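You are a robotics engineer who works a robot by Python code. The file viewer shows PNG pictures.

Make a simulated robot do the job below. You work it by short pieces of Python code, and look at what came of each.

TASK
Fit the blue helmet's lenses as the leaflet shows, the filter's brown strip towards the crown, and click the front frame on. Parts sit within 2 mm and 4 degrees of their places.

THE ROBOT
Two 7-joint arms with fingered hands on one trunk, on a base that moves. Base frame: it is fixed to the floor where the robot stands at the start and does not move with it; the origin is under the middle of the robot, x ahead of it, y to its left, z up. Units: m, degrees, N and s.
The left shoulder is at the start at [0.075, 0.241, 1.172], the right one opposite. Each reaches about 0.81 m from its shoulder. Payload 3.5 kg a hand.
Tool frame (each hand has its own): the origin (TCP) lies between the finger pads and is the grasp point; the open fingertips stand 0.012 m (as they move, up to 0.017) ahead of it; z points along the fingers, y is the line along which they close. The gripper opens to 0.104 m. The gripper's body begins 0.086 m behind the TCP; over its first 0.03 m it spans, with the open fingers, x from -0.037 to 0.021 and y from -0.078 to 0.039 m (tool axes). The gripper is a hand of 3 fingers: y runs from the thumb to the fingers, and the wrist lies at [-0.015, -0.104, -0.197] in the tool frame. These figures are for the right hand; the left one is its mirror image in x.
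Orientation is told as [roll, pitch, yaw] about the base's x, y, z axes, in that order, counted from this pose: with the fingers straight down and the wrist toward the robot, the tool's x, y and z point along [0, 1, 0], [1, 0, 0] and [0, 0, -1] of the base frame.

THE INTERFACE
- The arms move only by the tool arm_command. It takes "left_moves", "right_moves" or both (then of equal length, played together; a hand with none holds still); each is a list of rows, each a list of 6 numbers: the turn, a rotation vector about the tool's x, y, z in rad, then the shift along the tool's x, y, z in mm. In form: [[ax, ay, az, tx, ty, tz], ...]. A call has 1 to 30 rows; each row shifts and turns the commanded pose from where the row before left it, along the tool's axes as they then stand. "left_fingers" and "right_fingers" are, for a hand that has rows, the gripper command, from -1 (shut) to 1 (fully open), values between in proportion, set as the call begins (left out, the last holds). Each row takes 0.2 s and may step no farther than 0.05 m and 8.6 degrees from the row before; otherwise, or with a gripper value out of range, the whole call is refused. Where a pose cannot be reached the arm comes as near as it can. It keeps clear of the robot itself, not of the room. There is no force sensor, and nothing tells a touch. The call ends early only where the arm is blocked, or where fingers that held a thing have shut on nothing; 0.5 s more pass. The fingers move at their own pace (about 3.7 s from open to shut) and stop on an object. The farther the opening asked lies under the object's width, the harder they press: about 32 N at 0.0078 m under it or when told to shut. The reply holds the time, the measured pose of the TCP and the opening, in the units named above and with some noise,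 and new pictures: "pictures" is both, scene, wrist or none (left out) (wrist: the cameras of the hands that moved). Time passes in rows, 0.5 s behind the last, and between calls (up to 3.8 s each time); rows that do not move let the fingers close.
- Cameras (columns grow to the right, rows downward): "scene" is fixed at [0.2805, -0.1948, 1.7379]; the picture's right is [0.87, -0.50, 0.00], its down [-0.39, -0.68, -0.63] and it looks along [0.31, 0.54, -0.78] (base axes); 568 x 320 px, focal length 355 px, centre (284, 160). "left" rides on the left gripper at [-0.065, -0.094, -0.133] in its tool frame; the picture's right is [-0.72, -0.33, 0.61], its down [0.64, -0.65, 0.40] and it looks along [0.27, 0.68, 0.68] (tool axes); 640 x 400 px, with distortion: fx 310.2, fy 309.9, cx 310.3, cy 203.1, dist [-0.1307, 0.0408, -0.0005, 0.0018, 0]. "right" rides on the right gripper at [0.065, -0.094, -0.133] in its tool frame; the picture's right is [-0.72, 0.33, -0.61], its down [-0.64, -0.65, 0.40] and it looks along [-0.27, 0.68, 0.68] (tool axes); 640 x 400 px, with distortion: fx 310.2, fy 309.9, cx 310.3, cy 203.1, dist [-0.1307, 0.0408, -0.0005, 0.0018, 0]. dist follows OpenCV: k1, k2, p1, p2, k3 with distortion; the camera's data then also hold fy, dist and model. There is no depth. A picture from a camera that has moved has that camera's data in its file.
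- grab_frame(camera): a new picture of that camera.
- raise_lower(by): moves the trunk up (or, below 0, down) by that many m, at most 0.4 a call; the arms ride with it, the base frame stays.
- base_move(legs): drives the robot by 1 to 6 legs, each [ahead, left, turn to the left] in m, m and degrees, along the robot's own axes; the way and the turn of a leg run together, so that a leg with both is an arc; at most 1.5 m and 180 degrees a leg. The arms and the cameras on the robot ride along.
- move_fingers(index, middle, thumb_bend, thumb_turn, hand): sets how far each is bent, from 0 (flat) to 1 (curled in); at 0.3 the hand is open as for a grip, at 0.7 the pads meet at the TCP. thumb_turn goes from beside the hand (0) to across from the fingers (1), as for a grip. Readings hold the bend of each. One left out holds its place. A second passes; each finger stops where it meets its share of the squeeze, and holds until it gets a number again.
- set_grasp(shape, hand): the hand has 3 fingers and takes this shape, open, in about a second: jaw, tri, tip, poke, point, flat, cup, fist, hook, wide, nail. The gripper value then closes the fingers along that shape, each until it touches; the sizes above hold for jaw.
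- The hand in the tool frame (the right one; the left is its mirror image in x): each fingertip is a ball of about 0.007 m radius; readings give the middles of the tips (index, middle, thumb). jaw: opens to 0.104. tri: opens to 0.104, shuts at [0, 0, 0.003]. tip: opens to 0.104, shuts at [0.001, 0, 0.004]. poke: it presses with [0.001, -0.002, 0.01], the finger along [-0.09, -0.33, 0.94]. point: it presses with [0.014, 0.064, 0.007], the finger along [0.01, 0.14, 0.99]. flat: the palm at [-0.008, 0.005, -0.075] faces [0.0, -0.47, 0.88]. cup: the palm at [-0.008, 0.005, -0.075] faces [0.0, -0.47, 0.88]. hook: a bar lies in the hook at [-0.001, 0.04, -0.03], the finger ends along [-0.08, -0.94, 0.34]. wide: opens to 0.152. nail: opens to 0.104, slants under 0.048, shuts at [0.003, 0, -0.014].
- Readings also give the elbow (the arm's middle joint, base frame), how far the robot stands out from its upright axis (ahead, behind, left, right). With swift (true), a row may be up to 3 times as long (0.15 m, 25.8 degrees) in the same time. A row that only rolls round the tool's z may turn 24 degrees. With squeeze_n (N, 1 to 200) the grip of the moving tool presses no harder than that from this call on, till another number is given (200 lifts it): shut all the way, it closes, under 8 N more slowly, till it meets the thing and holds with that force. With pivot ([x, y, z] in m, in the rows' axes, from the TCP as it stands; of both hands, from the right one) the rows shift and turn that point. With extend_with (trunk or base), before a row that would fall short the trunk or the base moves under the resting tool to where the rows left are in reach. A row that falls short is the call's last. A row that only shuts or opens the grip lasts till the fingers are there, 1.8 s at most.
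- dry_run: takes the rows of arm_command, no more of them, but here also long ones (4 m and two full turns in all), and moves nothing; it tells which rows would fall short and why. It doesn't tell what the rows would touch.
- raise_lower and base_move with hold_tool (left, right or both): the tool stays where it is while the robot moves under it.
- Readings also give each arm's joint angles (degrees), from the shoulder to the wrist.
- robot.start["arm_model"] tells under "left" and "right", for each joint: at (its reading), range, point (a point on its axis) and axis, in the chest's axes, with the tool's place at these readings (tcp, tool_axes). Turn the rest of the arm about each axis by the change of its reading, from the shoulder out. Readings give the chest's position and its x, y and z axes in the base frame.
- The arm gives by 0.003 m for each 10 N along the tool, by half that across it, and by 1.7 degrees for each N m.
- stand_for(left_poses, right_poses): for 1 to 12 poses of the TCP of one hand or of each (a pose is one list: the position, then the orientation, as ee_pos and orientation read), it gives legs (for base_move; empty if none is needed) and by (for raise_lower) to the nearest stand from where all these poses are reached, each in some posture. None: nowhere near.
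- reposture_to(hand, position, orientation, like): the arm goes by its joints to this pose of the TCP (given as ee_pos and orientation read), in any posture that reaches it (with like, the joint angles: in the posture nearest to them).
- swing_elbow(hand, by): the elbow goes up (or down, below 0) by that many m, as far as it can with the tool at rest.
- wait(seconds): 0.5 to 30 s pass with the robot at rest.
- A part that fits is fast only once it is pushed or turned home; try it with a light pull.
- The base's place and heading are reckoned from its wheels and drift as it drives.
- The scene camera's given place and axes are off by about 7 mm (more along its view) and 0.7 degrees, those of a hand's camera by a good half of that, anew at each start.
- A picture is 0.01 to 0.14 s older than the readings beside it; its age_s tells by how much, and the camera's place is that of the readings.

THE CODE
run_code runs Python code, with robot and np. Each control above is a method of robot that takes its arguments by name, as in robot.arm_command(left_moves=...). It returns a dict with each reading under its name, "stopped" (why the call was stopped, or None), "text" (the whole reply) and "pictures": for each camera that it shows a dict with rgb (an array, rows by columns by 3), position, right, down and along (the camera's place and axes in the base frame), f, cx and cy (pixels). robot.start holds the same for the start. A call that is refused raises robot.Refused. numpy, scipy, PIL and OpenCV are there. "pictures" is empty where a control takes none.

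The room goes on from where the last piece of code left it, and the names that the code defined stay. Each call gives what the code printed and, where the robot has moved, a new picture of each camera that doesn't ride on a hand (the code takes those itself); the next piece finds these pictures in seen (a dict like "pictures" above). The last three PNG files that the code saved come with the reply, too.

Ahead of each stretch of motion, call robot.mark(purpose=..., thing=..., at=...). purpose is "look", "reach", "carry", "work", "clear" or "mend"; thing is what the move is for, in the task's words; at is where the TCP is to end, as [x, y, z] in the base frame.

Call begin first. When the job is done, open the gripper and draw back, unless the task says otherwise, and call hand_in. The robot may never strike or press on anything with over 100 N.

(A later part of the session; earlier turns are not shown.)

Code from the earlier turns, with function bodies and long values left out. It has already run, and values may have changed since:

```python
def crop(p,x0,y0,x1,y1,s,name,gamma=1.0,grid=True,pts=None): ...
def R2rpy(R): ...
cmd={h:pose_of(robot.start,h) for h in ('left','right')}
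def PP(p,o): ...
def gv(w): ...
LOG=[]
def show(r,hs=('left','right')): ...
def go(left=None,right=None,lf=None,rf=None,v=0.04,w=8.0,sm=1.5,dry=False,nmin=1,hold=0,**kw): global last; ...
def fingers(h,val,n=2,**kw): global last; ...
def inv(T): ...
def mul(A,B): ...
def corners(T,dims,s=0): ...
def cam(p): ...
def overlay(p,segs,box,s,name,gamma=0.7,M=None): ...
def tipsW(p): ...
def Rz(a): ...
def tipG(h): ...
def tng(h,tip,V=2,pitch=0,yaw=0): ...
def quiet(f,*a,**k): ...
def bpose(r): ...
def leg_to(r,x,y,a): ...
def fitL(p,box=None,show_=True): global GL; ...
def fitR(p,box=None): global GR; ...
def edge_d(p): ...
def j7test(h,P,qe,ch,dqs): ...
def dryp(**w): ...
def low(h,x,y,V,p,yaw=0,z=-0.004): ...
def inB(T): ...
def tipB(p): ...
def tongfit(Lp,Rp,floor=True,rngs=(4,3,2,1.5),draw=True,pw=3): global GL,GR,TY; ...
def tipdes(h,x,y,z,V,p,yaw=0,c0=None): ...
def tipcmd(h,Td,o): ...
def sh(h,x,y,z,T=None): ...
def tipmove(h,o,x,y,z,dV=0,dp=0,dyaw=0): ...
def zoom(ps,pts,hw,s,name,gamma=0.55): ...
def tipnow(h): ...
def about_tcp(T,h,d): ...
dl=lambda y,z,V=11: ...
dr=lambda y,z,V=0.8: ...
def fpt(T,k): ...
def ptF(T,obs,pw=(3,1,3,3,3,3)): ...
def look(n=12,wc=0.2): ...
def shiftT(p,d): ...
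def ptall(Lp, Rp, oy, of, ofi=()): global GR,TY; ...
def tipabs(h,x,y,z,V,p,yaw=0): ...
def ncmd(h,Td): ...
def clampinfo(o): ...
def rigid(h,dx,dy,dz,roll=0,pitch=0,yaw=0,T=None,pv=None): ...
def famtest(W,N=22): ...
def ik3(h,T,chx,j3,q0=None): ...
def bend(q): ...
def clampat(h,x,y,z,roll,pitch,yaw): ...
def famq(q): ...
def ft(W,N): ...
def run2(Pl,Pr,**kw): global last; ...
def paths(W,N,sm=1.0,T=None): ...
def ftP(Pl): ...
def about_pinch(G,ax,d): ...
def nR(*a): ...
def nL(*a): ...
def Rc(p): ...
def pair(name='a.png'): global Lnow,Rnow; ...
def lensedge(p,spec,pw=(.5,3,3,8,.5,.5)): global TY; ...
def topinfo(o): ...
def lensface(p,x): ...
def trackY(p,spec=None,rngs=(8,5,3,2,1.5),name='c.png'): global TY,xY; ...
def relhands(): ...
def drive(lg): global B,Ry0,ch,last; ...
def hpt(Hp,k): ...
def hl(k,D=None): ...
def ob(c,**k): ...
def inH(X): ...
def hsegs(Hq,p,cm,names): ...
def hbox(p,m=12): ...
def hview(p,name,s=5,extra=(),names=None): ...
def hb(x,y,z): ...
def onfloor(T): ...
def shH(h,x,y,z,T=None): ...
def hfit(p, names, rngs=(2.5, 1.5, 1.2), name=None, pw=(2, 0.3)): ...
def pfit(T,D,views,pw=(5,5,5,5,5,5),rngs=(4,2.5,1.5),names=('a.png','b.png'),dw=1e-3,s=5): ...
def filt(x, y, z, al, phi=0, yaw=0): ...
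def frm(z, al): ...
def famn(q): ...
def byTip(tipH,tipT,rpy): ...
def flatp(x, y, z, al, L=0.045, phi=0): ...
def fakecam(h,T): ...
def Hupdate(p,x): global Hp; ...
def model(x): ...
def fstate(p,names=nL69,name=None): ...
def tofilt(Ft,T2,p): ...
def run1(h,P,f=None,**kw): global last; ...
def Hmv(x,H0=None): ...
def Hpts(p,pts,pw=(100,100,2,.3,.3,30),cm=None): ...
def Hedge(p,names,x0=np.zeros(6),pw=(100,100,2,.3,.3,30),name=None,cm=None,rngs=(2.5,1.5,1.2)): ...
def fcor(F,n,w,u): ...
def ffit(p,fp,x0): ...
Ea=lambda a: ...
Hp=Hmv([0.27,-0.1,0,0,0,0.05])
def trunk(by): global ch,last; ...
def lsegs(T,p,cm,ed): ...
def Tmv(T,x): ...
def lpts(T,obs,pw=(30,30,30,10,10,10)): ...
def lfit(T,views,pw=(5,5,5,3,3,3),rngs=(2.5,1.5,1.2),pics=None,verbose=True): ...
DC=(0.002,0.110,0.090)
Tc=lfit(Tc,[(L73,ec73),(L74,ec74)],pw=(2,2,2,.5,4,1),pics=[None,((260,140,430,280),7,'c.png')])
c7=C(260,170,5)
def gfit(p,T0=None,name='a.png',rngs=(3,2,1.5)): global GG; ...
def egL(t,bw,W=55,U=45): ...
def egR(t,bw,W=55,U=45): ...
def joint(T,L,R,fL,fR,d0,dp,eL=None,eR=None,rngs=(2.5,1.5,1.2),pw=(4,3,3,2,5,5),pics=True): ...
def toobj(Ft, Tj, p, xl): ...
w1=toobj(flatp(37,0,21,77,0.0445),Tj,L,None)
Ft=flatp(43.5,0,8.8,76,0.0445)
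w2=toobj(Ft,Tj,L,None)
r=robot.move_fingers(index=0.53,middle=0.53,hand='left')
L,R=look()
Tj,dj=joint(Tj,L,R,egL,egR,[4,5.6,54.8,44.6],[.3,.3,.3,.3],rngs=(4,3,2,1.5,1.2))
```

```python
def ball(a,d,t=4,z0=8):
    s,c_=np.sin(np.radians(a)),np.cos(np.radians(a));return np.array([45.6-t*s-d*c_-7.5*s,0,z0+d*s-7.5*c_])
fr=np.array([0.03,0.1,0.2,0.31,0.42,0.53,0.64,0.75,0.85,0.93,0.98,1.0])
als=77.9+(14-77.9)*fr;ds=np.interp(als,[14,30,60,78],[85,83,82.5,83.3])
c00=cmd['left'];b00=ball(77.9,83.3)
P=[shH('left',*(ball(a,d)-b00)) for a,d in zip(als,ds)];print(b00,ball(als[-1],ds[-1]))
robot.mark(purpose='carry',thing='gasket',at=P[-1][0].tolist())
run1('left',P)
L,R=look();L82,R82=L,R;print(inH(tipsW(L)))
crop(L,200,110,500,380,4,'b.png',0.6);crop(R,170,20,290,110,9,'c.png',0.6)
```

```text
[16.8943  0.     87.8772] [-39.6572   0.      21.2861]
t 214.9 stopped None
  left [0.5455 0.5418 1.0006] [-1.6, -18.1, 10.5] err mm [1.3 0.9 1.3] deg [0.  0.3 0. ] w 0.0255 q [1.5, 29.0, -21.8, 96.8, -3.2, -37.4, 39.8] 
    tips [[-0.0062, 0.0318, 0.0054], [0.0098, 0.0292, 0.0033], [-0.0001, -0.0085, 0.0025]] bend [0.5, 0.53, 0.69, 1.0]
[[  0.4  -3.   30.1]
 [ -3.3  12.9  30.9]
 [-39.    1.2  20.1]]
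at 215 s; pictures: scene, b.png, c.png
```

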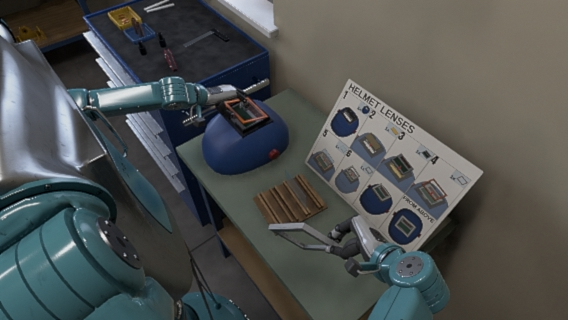

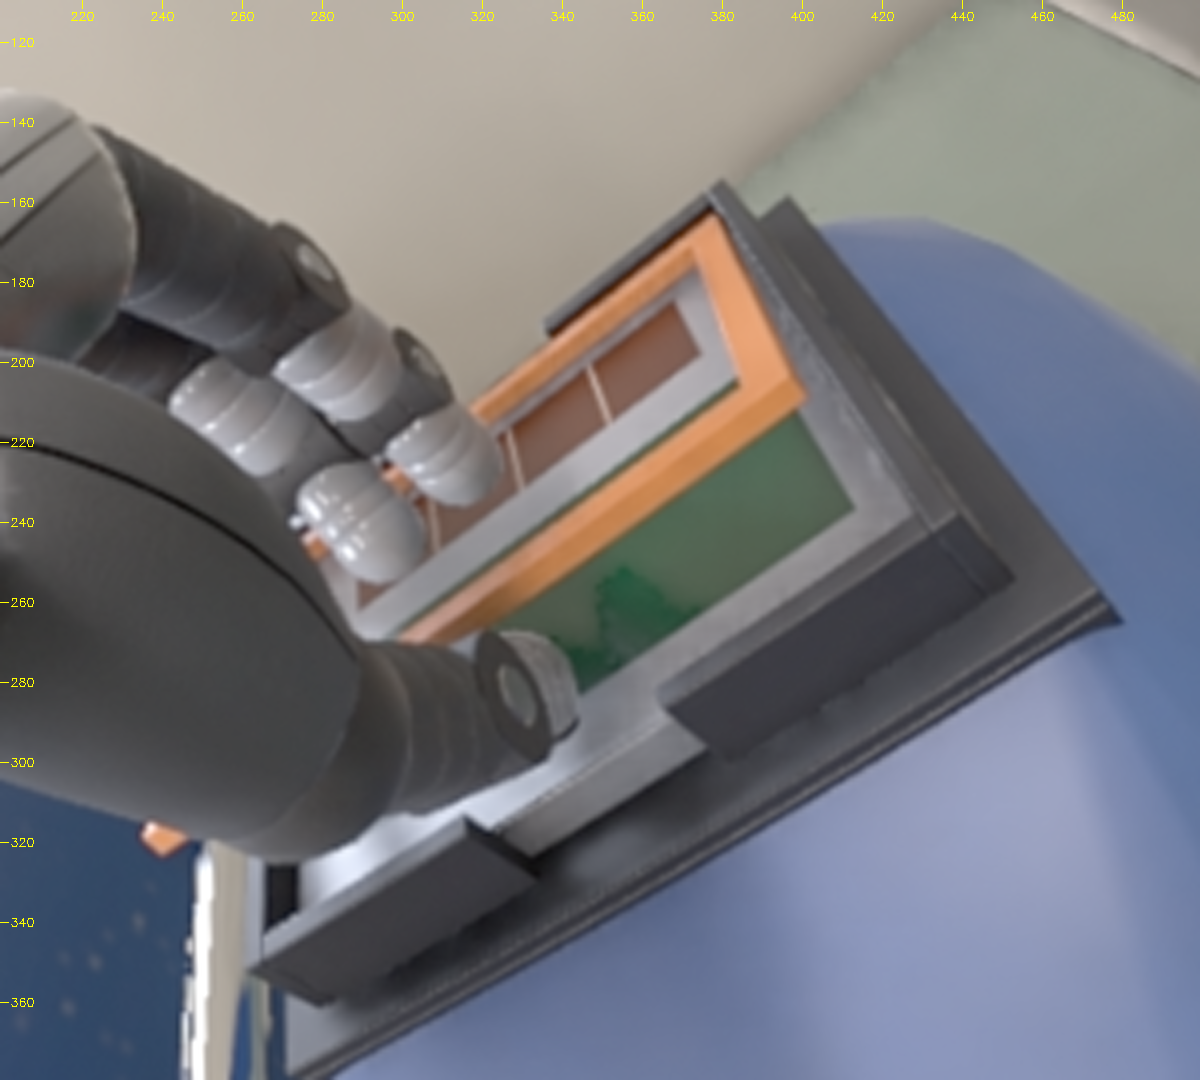

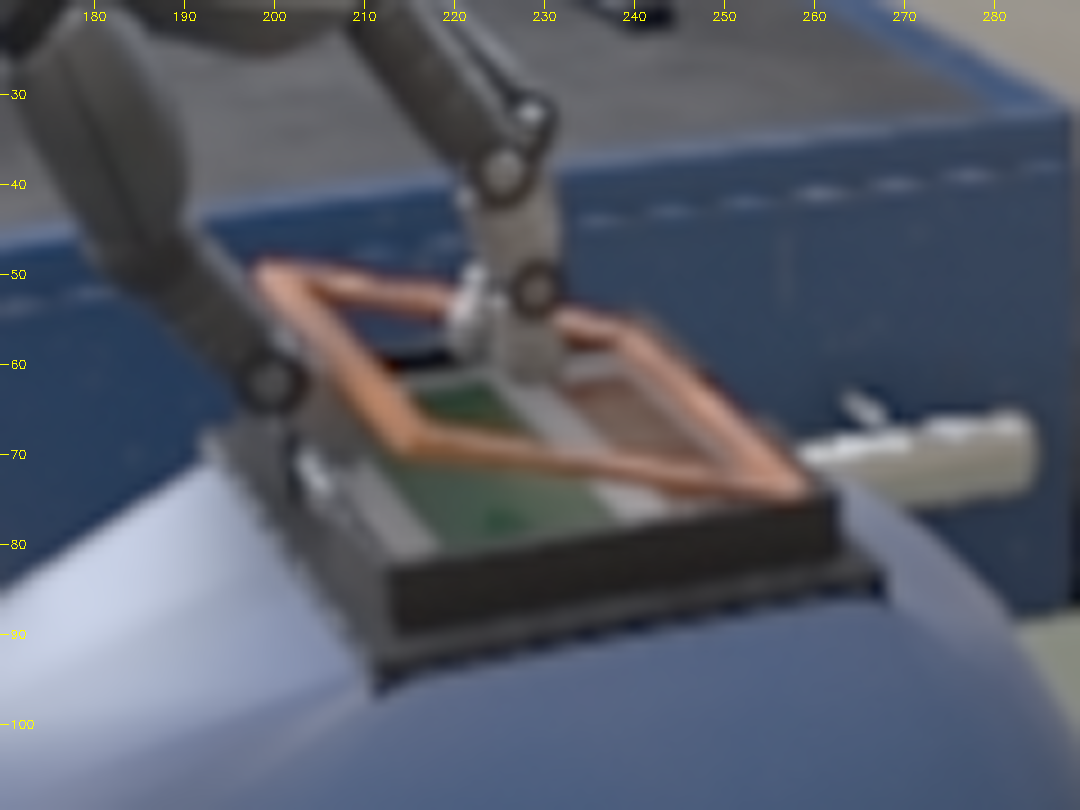

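```python
P=[shH('left',dx,0,dz) for dx,dz in ((-1.5,-1.2),(-4,-3),(-7,-4.5),(-10,-6),(-13,-7),(-16,-7),(-19,-7))]
robot.mark(purpose='carry',thing='gasket',at=P[-1][0].tolist())
run1('left',P)
L,R=look();L83,R83=L,R;print(inH(tipsW(L)))
crop(L,200,110,500,380,4,'b.png',0.6);crop(R,170,20,290,110,9,'c.png',0.6)
```

```text
t 216.6 stopped None
  left [0.5253 0.539  0.9936] [-1.6, -18.1, 10.5] err mm [-0.   0.6  1.3] deg [0.  0.3 0. ] w 0.0228 q [-2.6, 28.9, -20.5, 99.1, -5.3, -36.4, 40.7] 
    tips [[-0.0067, 0.0291, 0.0044], [0.0098, 0.0292, 0.0033], [-0.0002, -0.0083, 0.002]] bend [0.53, 0.53, 0.69, 1.0]
[[-22.6  -3.5  23.6]
 [-23.5  13.   24.2]
 [-59.1   1.3  14.1]]
at 217 s; pictures: scene, b.png, c.png
```

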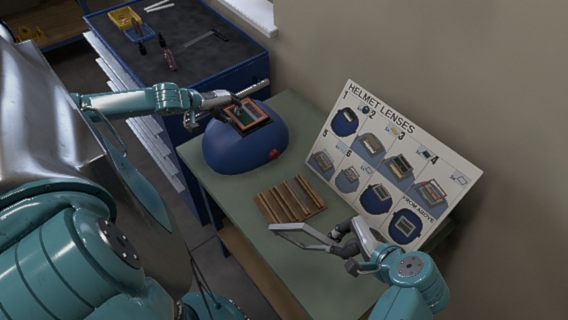

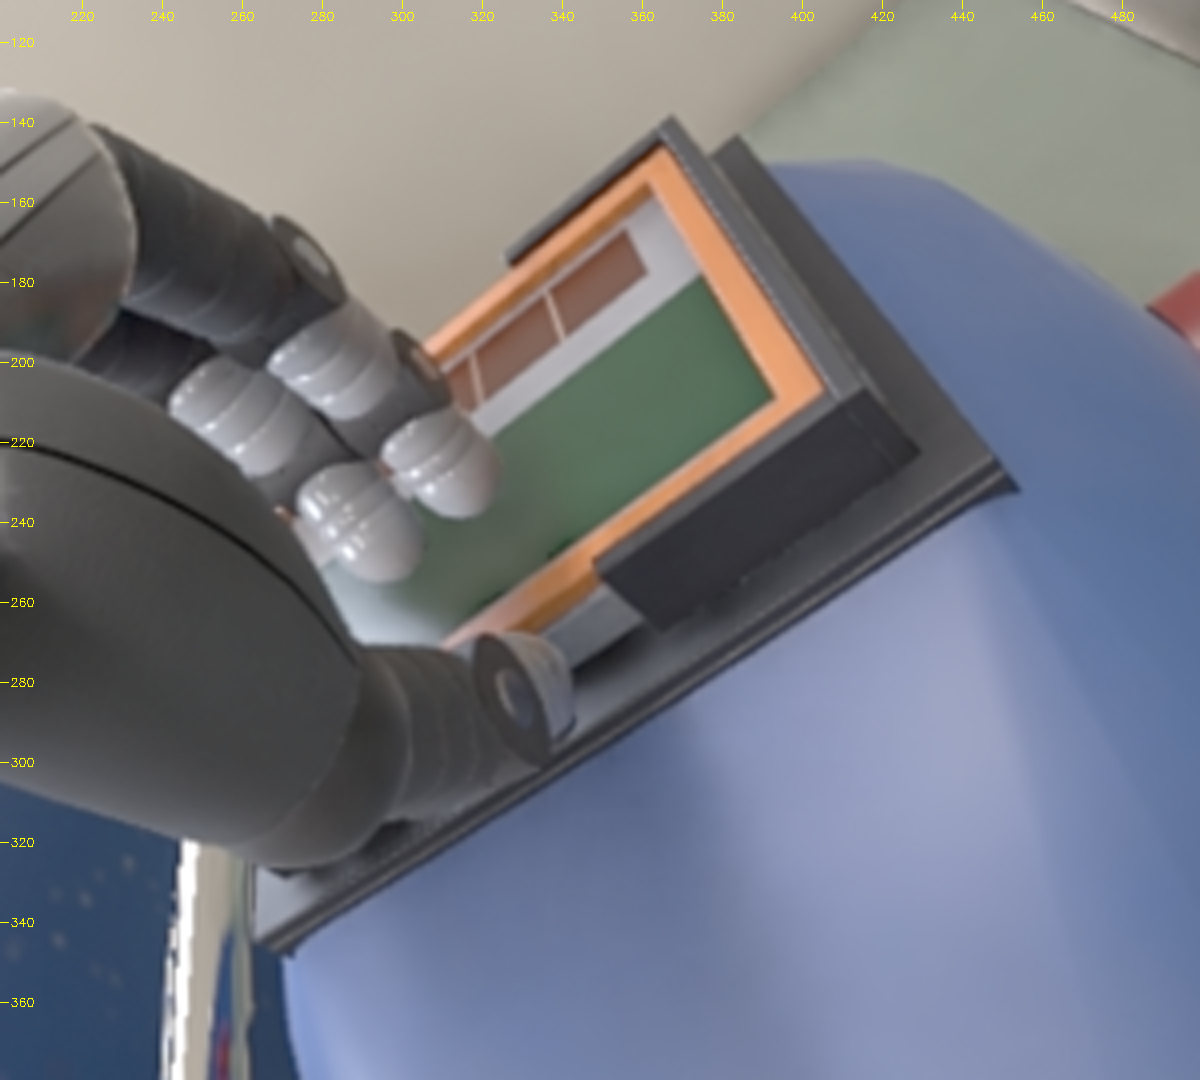

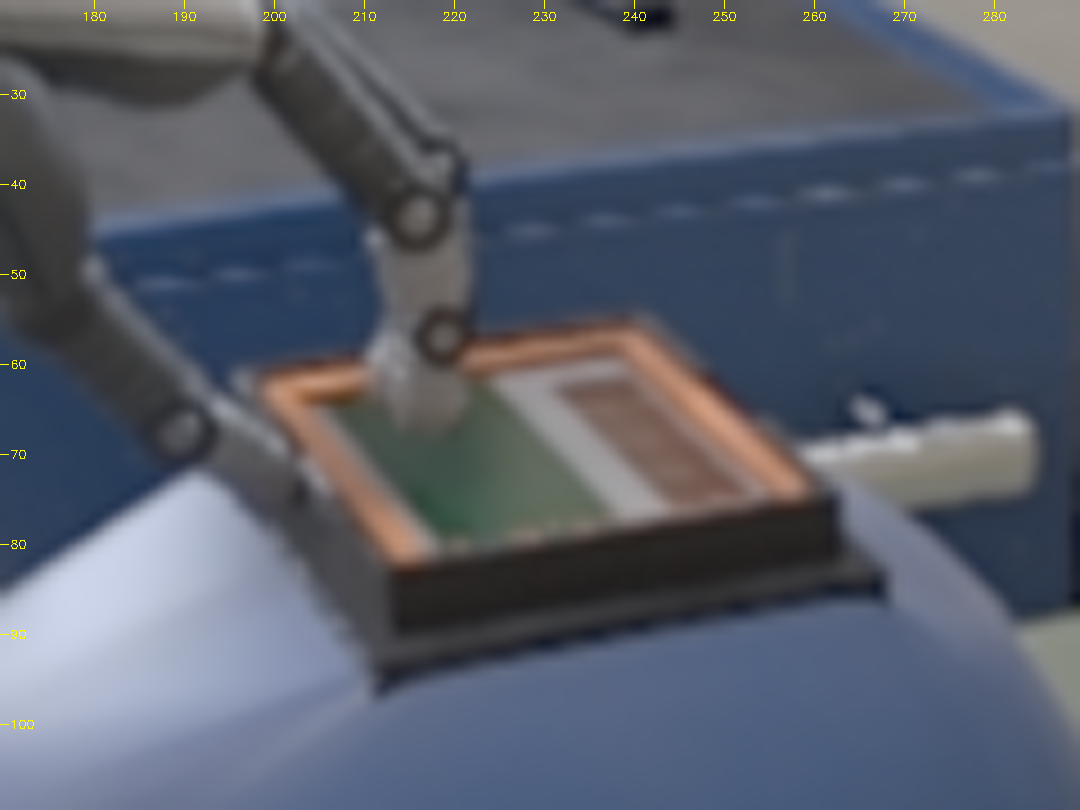

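```python
robot.mark(purpose='reach',thing='clear lens',at=[0.5895,0.2668,0.9425])
go(left=[shH('left',-2,-5,35)+(0.02,),PP((0.555,0.42,1.05),(0,-9,5)),PP((0.587,0.285,1.01),(0,-1,1)),PP((0.5895,0.2668,0.975),(0,0,0.5))+(0.025,)],lf=gv(0.030))
L,R=look();L84,R84=L,R
ec84=[((1,5,-45),(1,52,-45)),((1,55,-40),(1,55,22))]
overlay(L,lsegs(Tc,L,cam(L),ec84+[((-1,-55,-45),(-1,-55,25))]),(260,170,500,380),5,'a.png',0.7)
crop(R,170,20,290,110,9,'c.png',0.6);crop(R,220,110,320,220,8,'b.png',0.6)
```

```text
12 rows t 219.5 stopped None
  left [0.5912 0.2651 0.9756] [0.2, -0.2, 0.6] err mm [ 1.7 -1.7  0.6] deg [ 0.2 -0.2  0.1] w 0.0321 q [26.9, -2.0, -48.6, 69.5, -6.7, -60.3, 43.8] 
    tips [[-0.0064, 0.0226, 0.0038], [0.0116, 0.0214, 0.0039], [0.0003, -0.0221, 0.0037]] bend [0.59, 0.58, 0.57, 1.0]
at 219 s; pictures: scene, a.png, c.png, b.png
```

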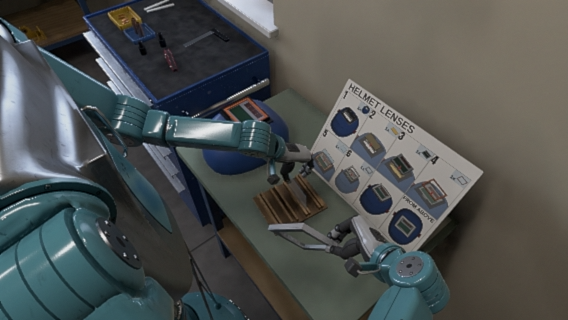

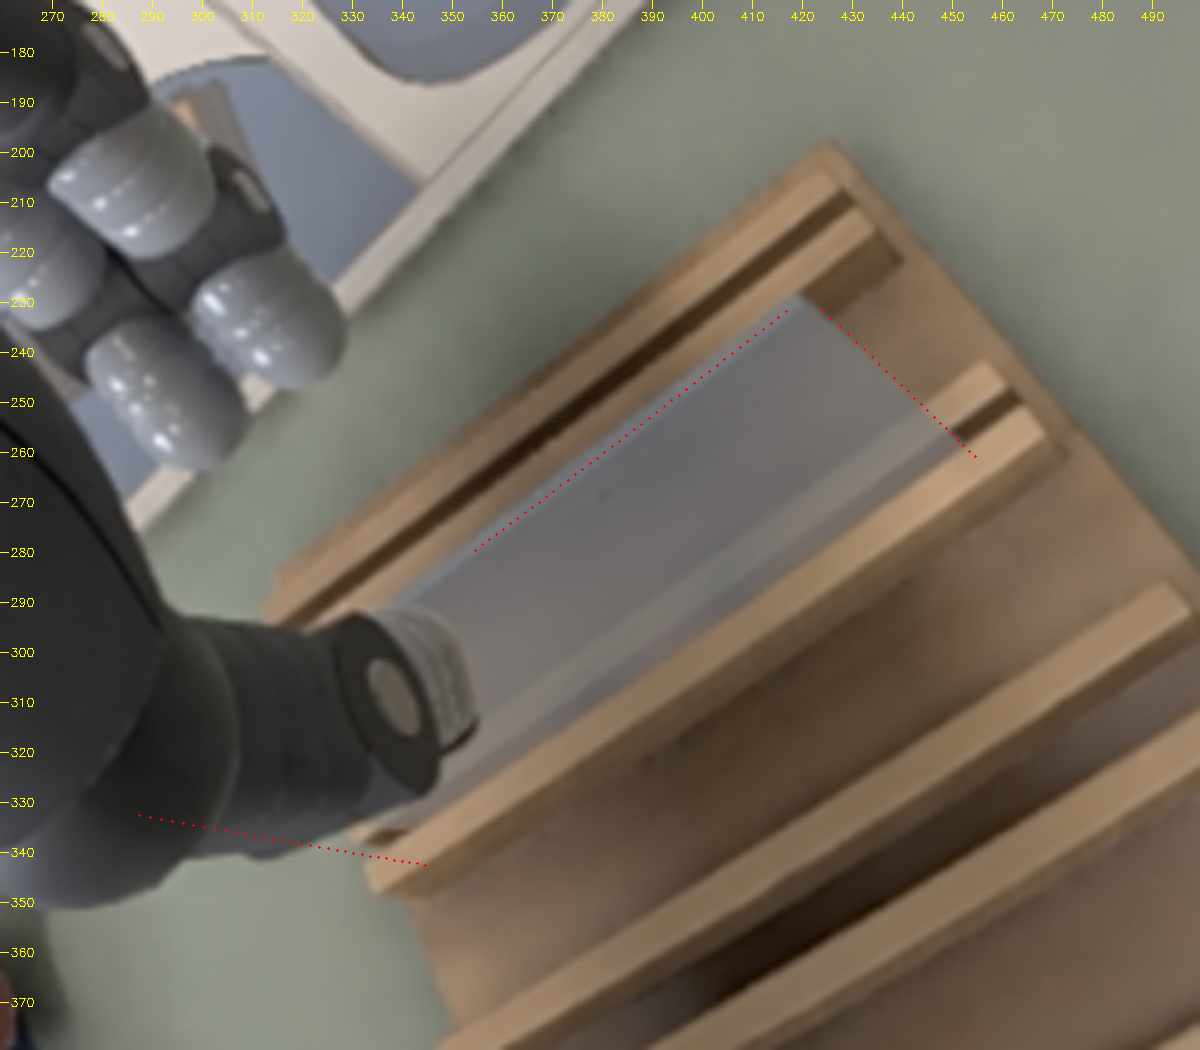

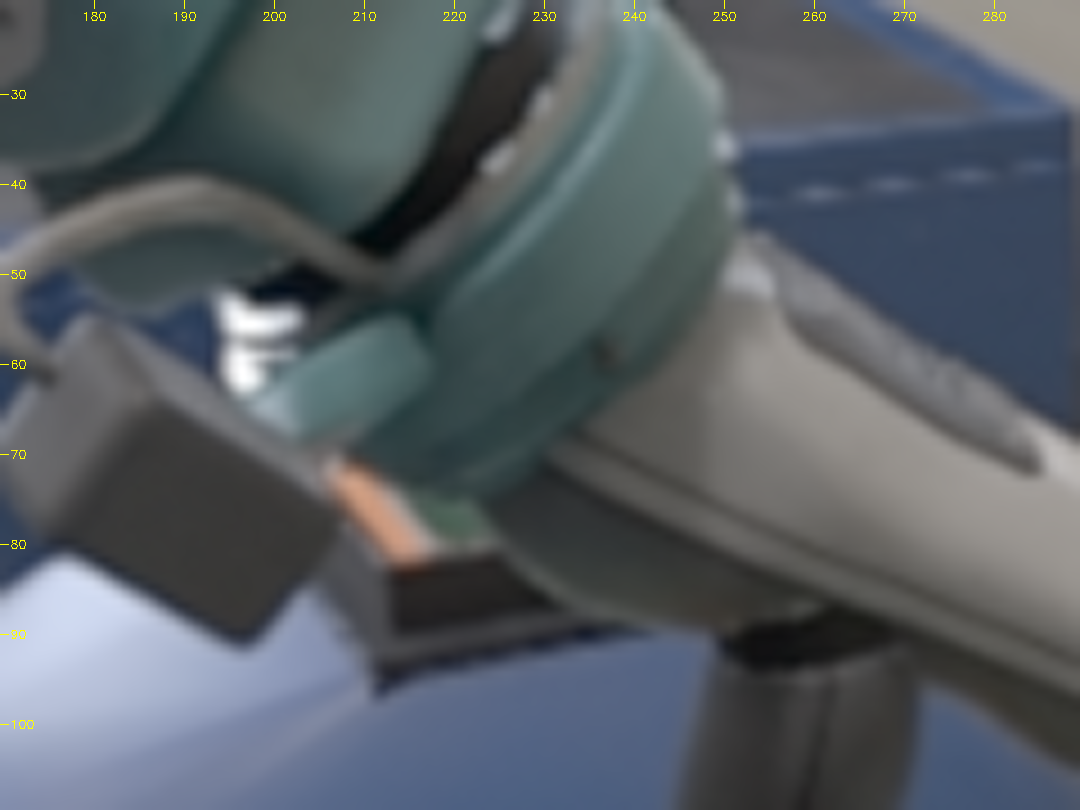

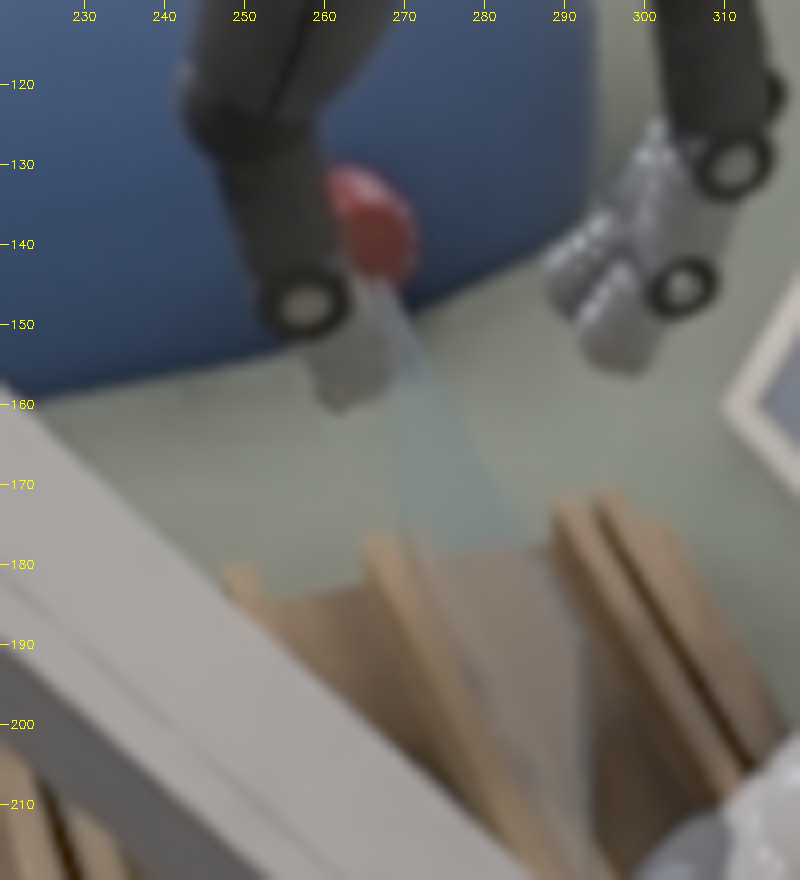

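```python
pk=PP((0.5900,0.2670,0.9425),(0,0,0.5))
go(left=[pk],lf=gv(0.020),v=0.016)
fingers('left',-1,2,squeeze_n=10)
L85,R85=look()
crop(L85,260,170,500,380,5,'a.png',0.7);crop(R85,220,110,320,220,8,'b.png',0.6)
```

```text
4 rows t 220.8 stopped None
  left [0.5914 0.2672 0.9447] [0.2, -0.2, 0.6] err mm [1.4 0.2 2.2] deg [ 0.2 -0.2  0.1] w 0.021 q [28.9, -1.7, -53.4, 61.5, -6.0, -53.9, 49.1] 
    tips [[-0.0066, 0.0157, 0.0028], [0.0112, 0.016, 0.0045], [0.0004, -0.0164, 0.0024]] bend [0.63, 0.63, 0.62, 1.0]
t 222.7 stopped None
  left [0.5914 0.2672 0.9448] [0.2, -0.2, 0.6] err mm [1.4 0.2 2.3] deg [ 0.2 -0.2  0.1] w 0.0 q [28.9, -1.7, -53.4, 61.6, -6.0, -53.8, 49.1] 
    tips [[-0.0054, 0.0049, 0.0026], [0.011, 0.0049, 0.0039], [0.0002, -0.0063, 0.0034]] bend [0.71, 0.7, 0.7, 1.0]
at 223 s; pictures: scene, a.png, b.png
```

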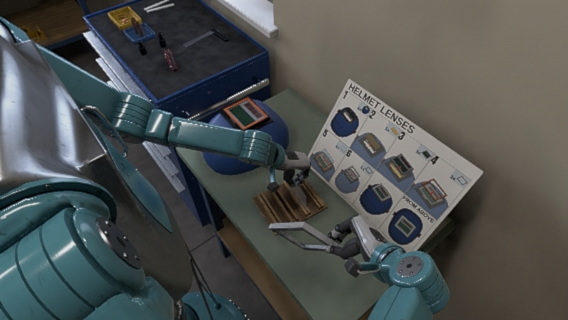

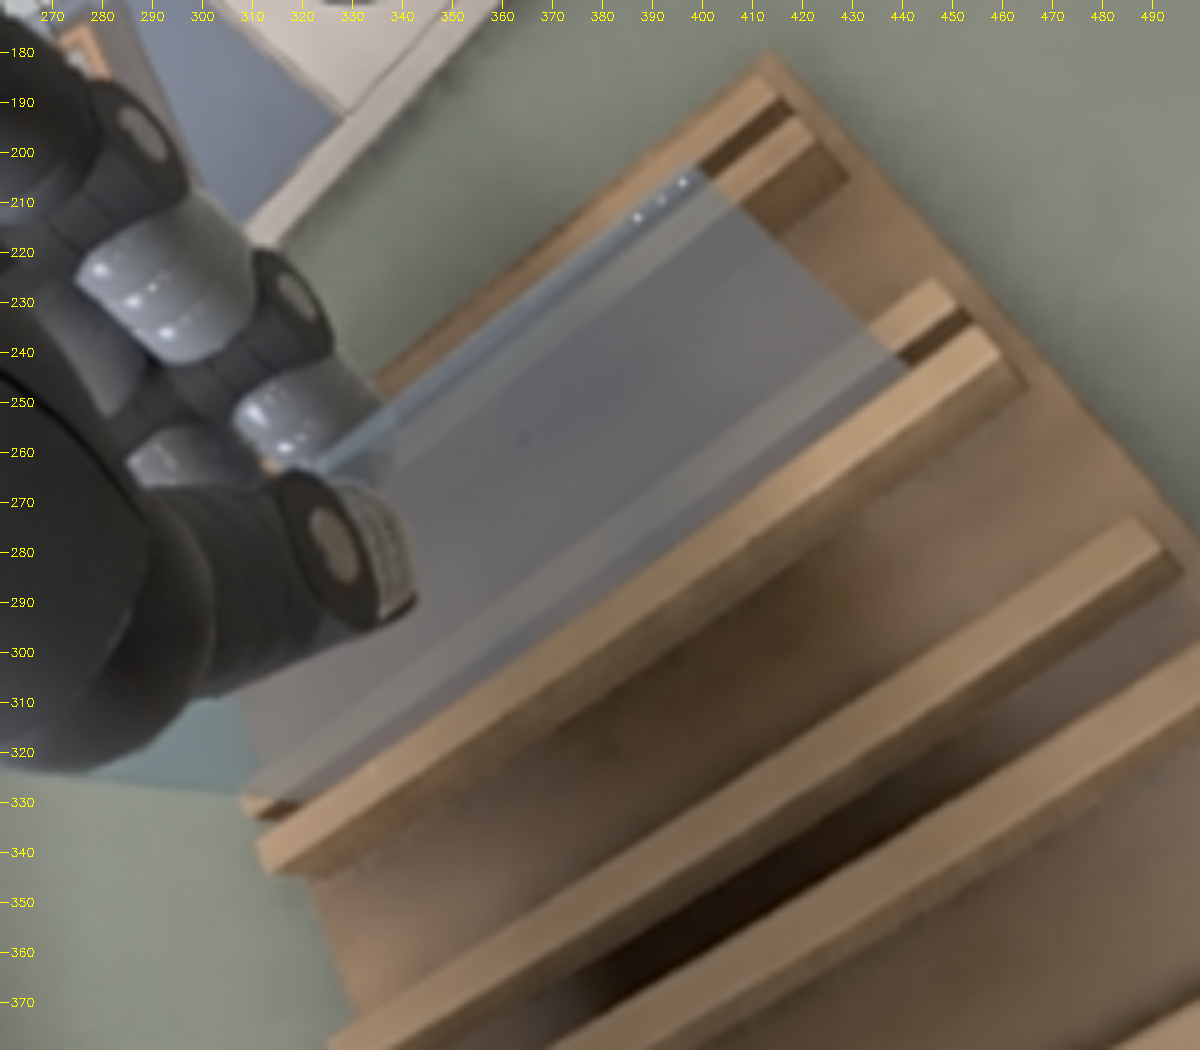

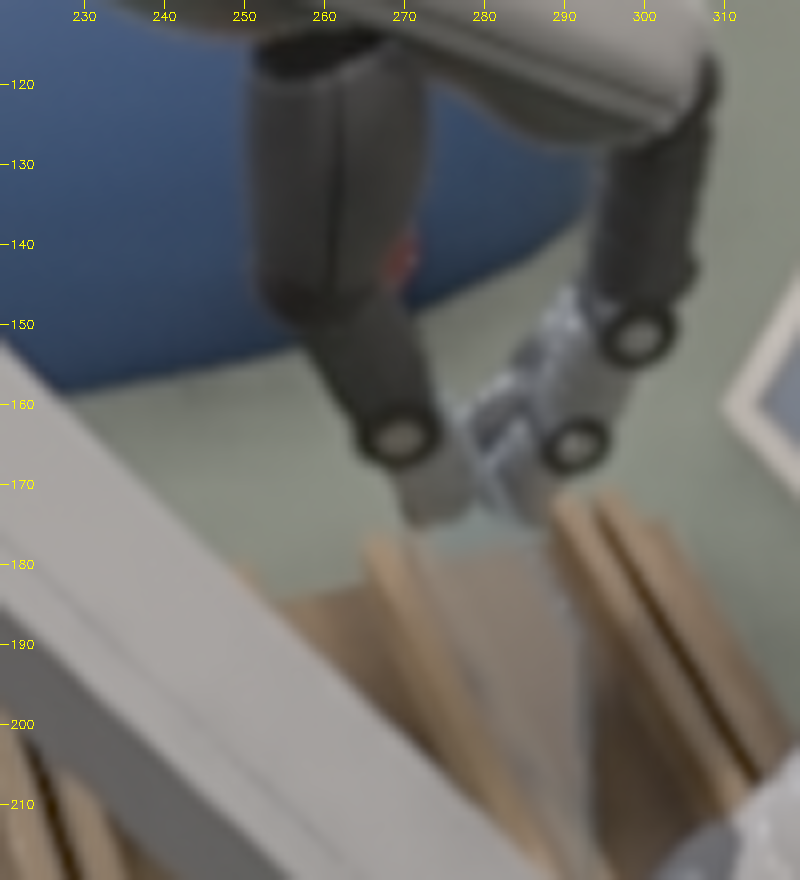

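```python
up=(cmd['left'][0]+[0,0,0.045],cmd['left'][1])
robot.mark(purpose='carry',thing='clear lens',at=(Hp[0]+[0.02,0,0.097]).tolist())
go(left=[up],v=0.013)
L,R=look();L86,R86=L,R
crop(L,260,170,500,380,5,'a.png',0.7);crop(R,220,100,320,220,8,'b.png',0.6)
```

```text
5 rows t 224.2 stopped None
  left [0.5918 0.2664 0.9894] [0.2, -0.2, 0.6] err mm [ 1.8 -0.6  1.9] deg [ 0.2 -0.2  0.1] w 0.0 q [29.0, 0.4, -51.9, 72.6, -3.7, -63.2, 46.0] 
    tips [[-0.0054, 0.0049, 0.0026], [0.011, 0.0049, 0.0039], [0.0002, -0.0063, 0.0034]] bend [0.71, 0.71, 0.7, 1.0]
at 224 s; pictures: scene, a.png, b.png
```

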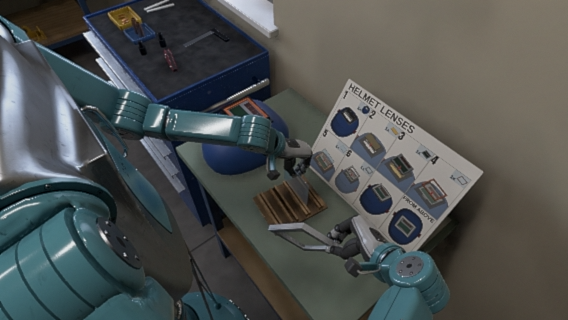

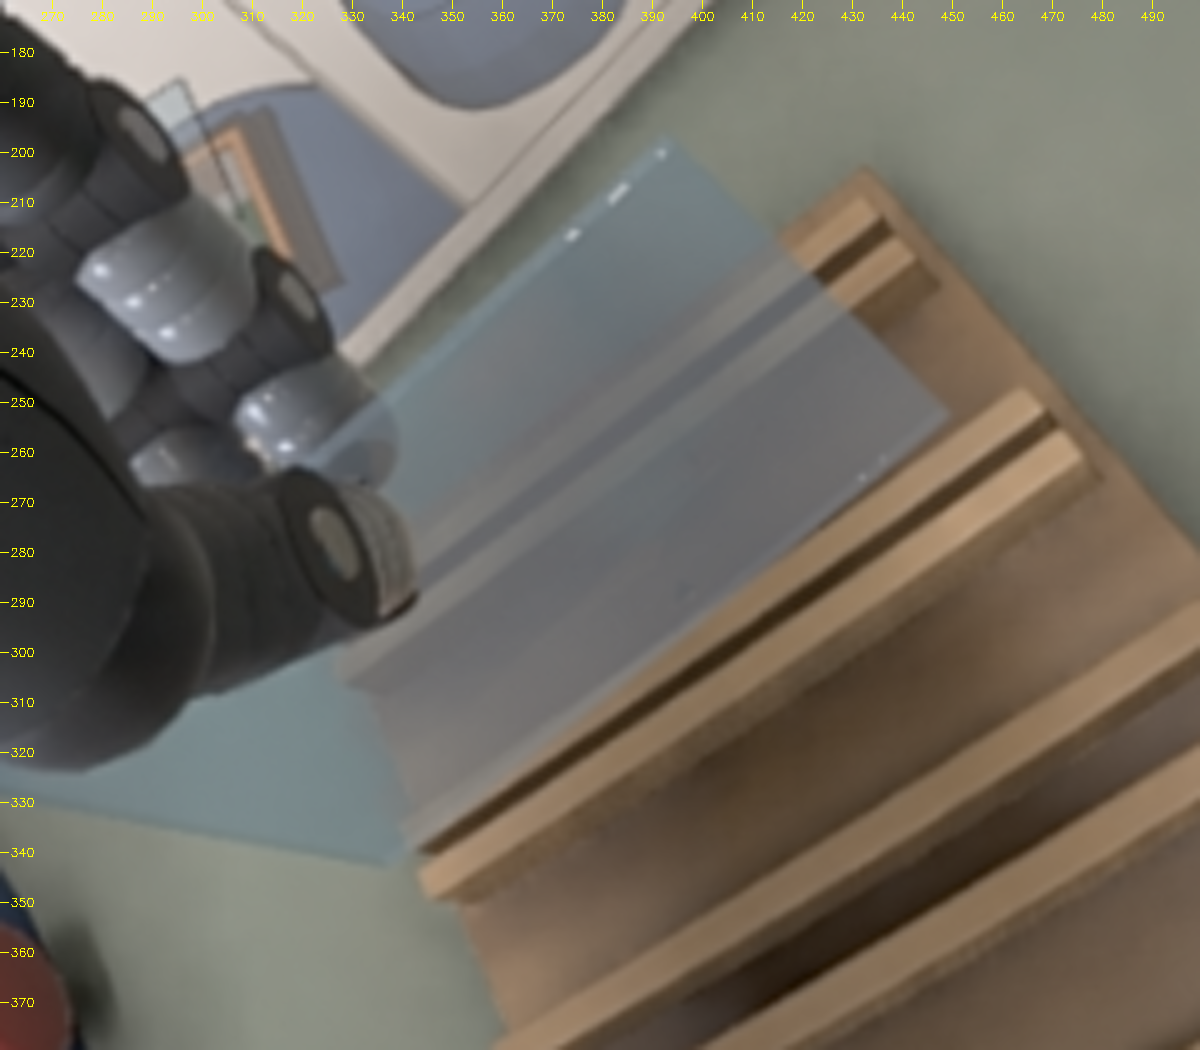

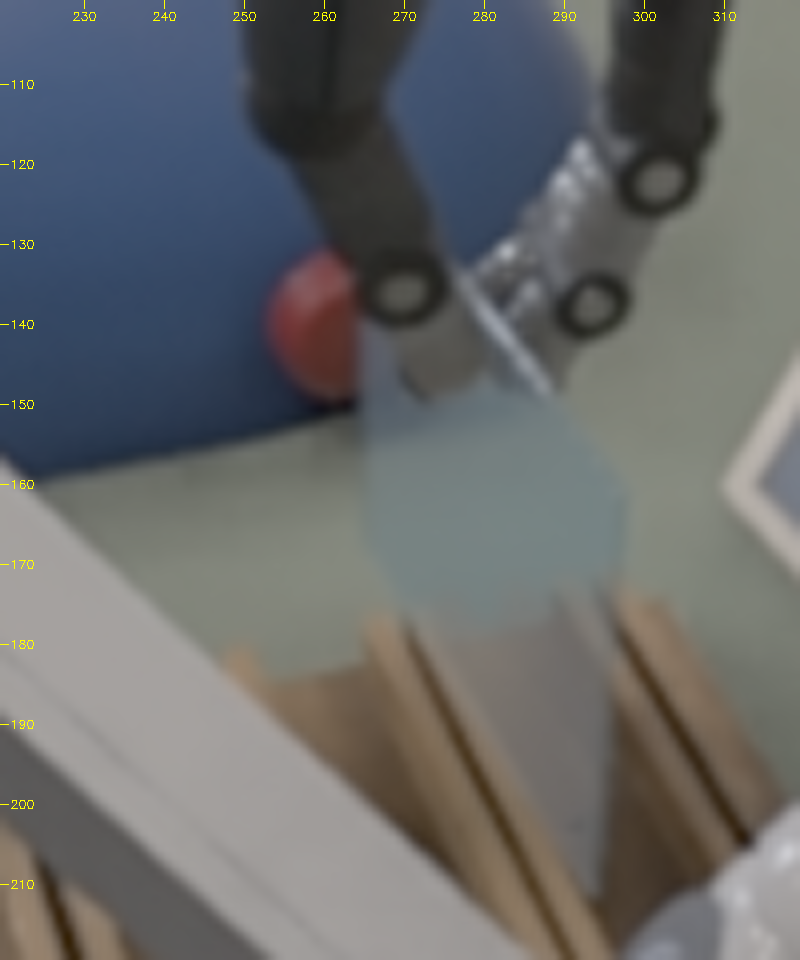

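```python
Tc4=lpts((Tc[0]+[0.001,0,.048],Tc[1]),[(L,(1,55,-45),c7(663,135)),(L,(-1,55,45),c7(953,413)),(L,(-1,-55,45),c7(385,868)),(R,(0,55,-45),(297.5,161.5)),(R,(0,55,45),(294,212)),(R,(0,-55,45),(264.5,165))],pw=(4,2,2,3,5,8))
def ecL(t,W=55,U=45):
    h=t/2
    return [((h,14,-U),(h,52,-U)),((h,W,-40),(h,W,38)),((-h,-50,U),(-h,50,U)),((-h,-W,-15),(-h,-W,40))]
def ecR(t,W=55,U=45):
    h=t/2
    return [((h,W,-40),(h,W,35)),((-h,-W,-5),(-h,-W,38)),((h,20,-U),(h,50,-U)),((-h,-48,U),(-h,40,U))]
def blu(p):
    f=p['f32'];q=dict(p);q['f32']=np.clip(np.stack([f[...,1]*0.6+40,128+2*(f[...,2]-f[...,1]),128+2*(f[...,2]-f[...,0])],-1),0,255);return q
Lb,Rb=blu(L),blu(R)
Tc5=lfit(Tc4,[(Lb,ecL(2))],pw=(2,2,2,2,3,3),rngs=(2,1.5,1.2),pics=[((260,170,500,380),5,'a.png')])
GC=mul(inv(L['tool']),Tc5);print('in tool',(corners(GC,DC)*1e3).round(1).tolist(),'pads',((tipsW(L)-Tc5[0])@Tc5[1]*1e3).round(1).tolist())
tg_=mul(flatp(38,0,30,77),inv(GC));print(tg_[0],R2rpy(tg_[1]))
go(left=[PP((0.585,0.30,1.085),(0,-3,3)),PP((0.585,0.45,1.125),(0,-9,9)),tg_+(0.025,)],dry=True)
```

```text
pts [ 0.3   0.24 -1.84  0.19  0.01 -3.77] res [ 0.4 -0.7 -0.9  0.6  0.   0.3 -0.6 -0.6 -0.4 -0.3  0.9  2. ]
0:34/-0.02/0.09 1:33/0.01/0.10 2:55/0.07/0.11 3:24/-0.01/0.00
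fit [-0.2   0.33  0.08 -0.29 -0.26  0.33] sd [0.4  0.11 0.8  0.23 0.17 0.35]
in tool [[-55.7, 1.6, 84.9], [54.1, -4.8, 85.7], [54.9, -3.3, -4.3], [-54.9, 3.2, -5.1]] pads [[4.7, 5.6, -37.7], [5.7, -10.8, -36.6], [-6.1, -0.7, -36.8]]
[0.5953 0.5471 1.0874] [  1.2426 -13.9738   4.1106]
13 rows; DRY: every row is in reach
left fingertips at the last pose, as now bent (base frame): [[0.602, 0.543, 1.086], [0.601, 0.559, 1.086], [0.59, 0.547, 1.083]]
at 224 s; pictures: scene, a.png
```

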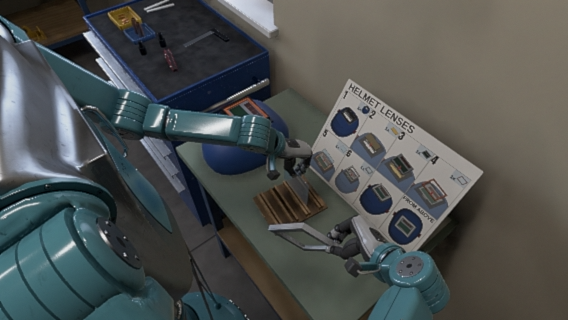

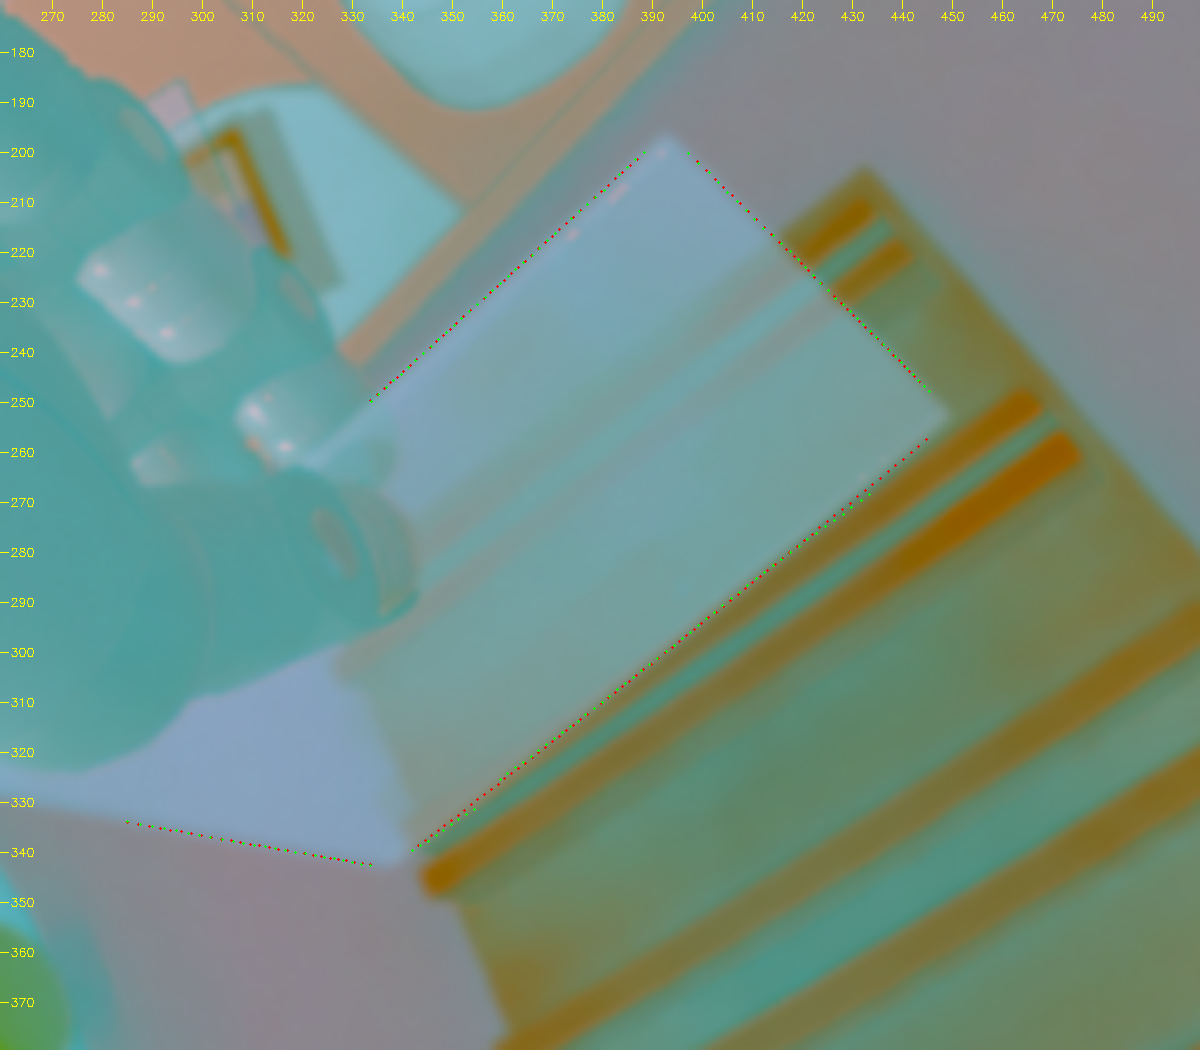

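```python
tg_=mul(flatp(39,0.5,26,77),inv(GC))
robot.mark(purpose='carry',thing='clear lens',at=tg_[0].tolist())
go(left=[PP((0.582,0.30,1.085),(0,-3,1)),PP((0.585,0.45,1.12),(1,-9,3)),tg_+(0.025,)],v=0.035)
L,R=look(16);L87,R87=L,R
Lb,Rb=blu(L),blu(R)
T_=mul(L['tool'],GC);print([inH(c) for c in corners(T_,DC)])
overlay(Lb,lsegs(T_,Lb,cam(L),ecL(2)),(260,170,540,400),5,'a.png',1.0)
crop(L,260,170,540,400,5,'b.png',0.6)
crop(R,190,0,290,100,9,'c.png',0.6)
```

```text
14 rows t 227.4 stopped None
  left [0.5959 0.5488 1.0841] [1.4, -14.1, 4.0] err mm [-0.3  1.1  0.7] deg [ 0.2 -0.1 -0.1] w 0.0 q [20.3, 38.0, -31.6, 99.3, 15.5, -51.3, 33.3] 
    tips [[-0.005, 0.0062, 0.0038], [0.011, 0.0049, 0.0039], [0.0002, -0.0063, 0.0034]] bend [0.71, 0.71, 0.7, 1.0]
[array([ 39. , -53.2,  26.3]), array([39.1, 56.8, 26.7]), array([ 18.7,  56.4, 114.4]), array([ 18.6, -53.6, 114. ])]
at 227 s; pictures: scene, a.png, b.png, c.png
```

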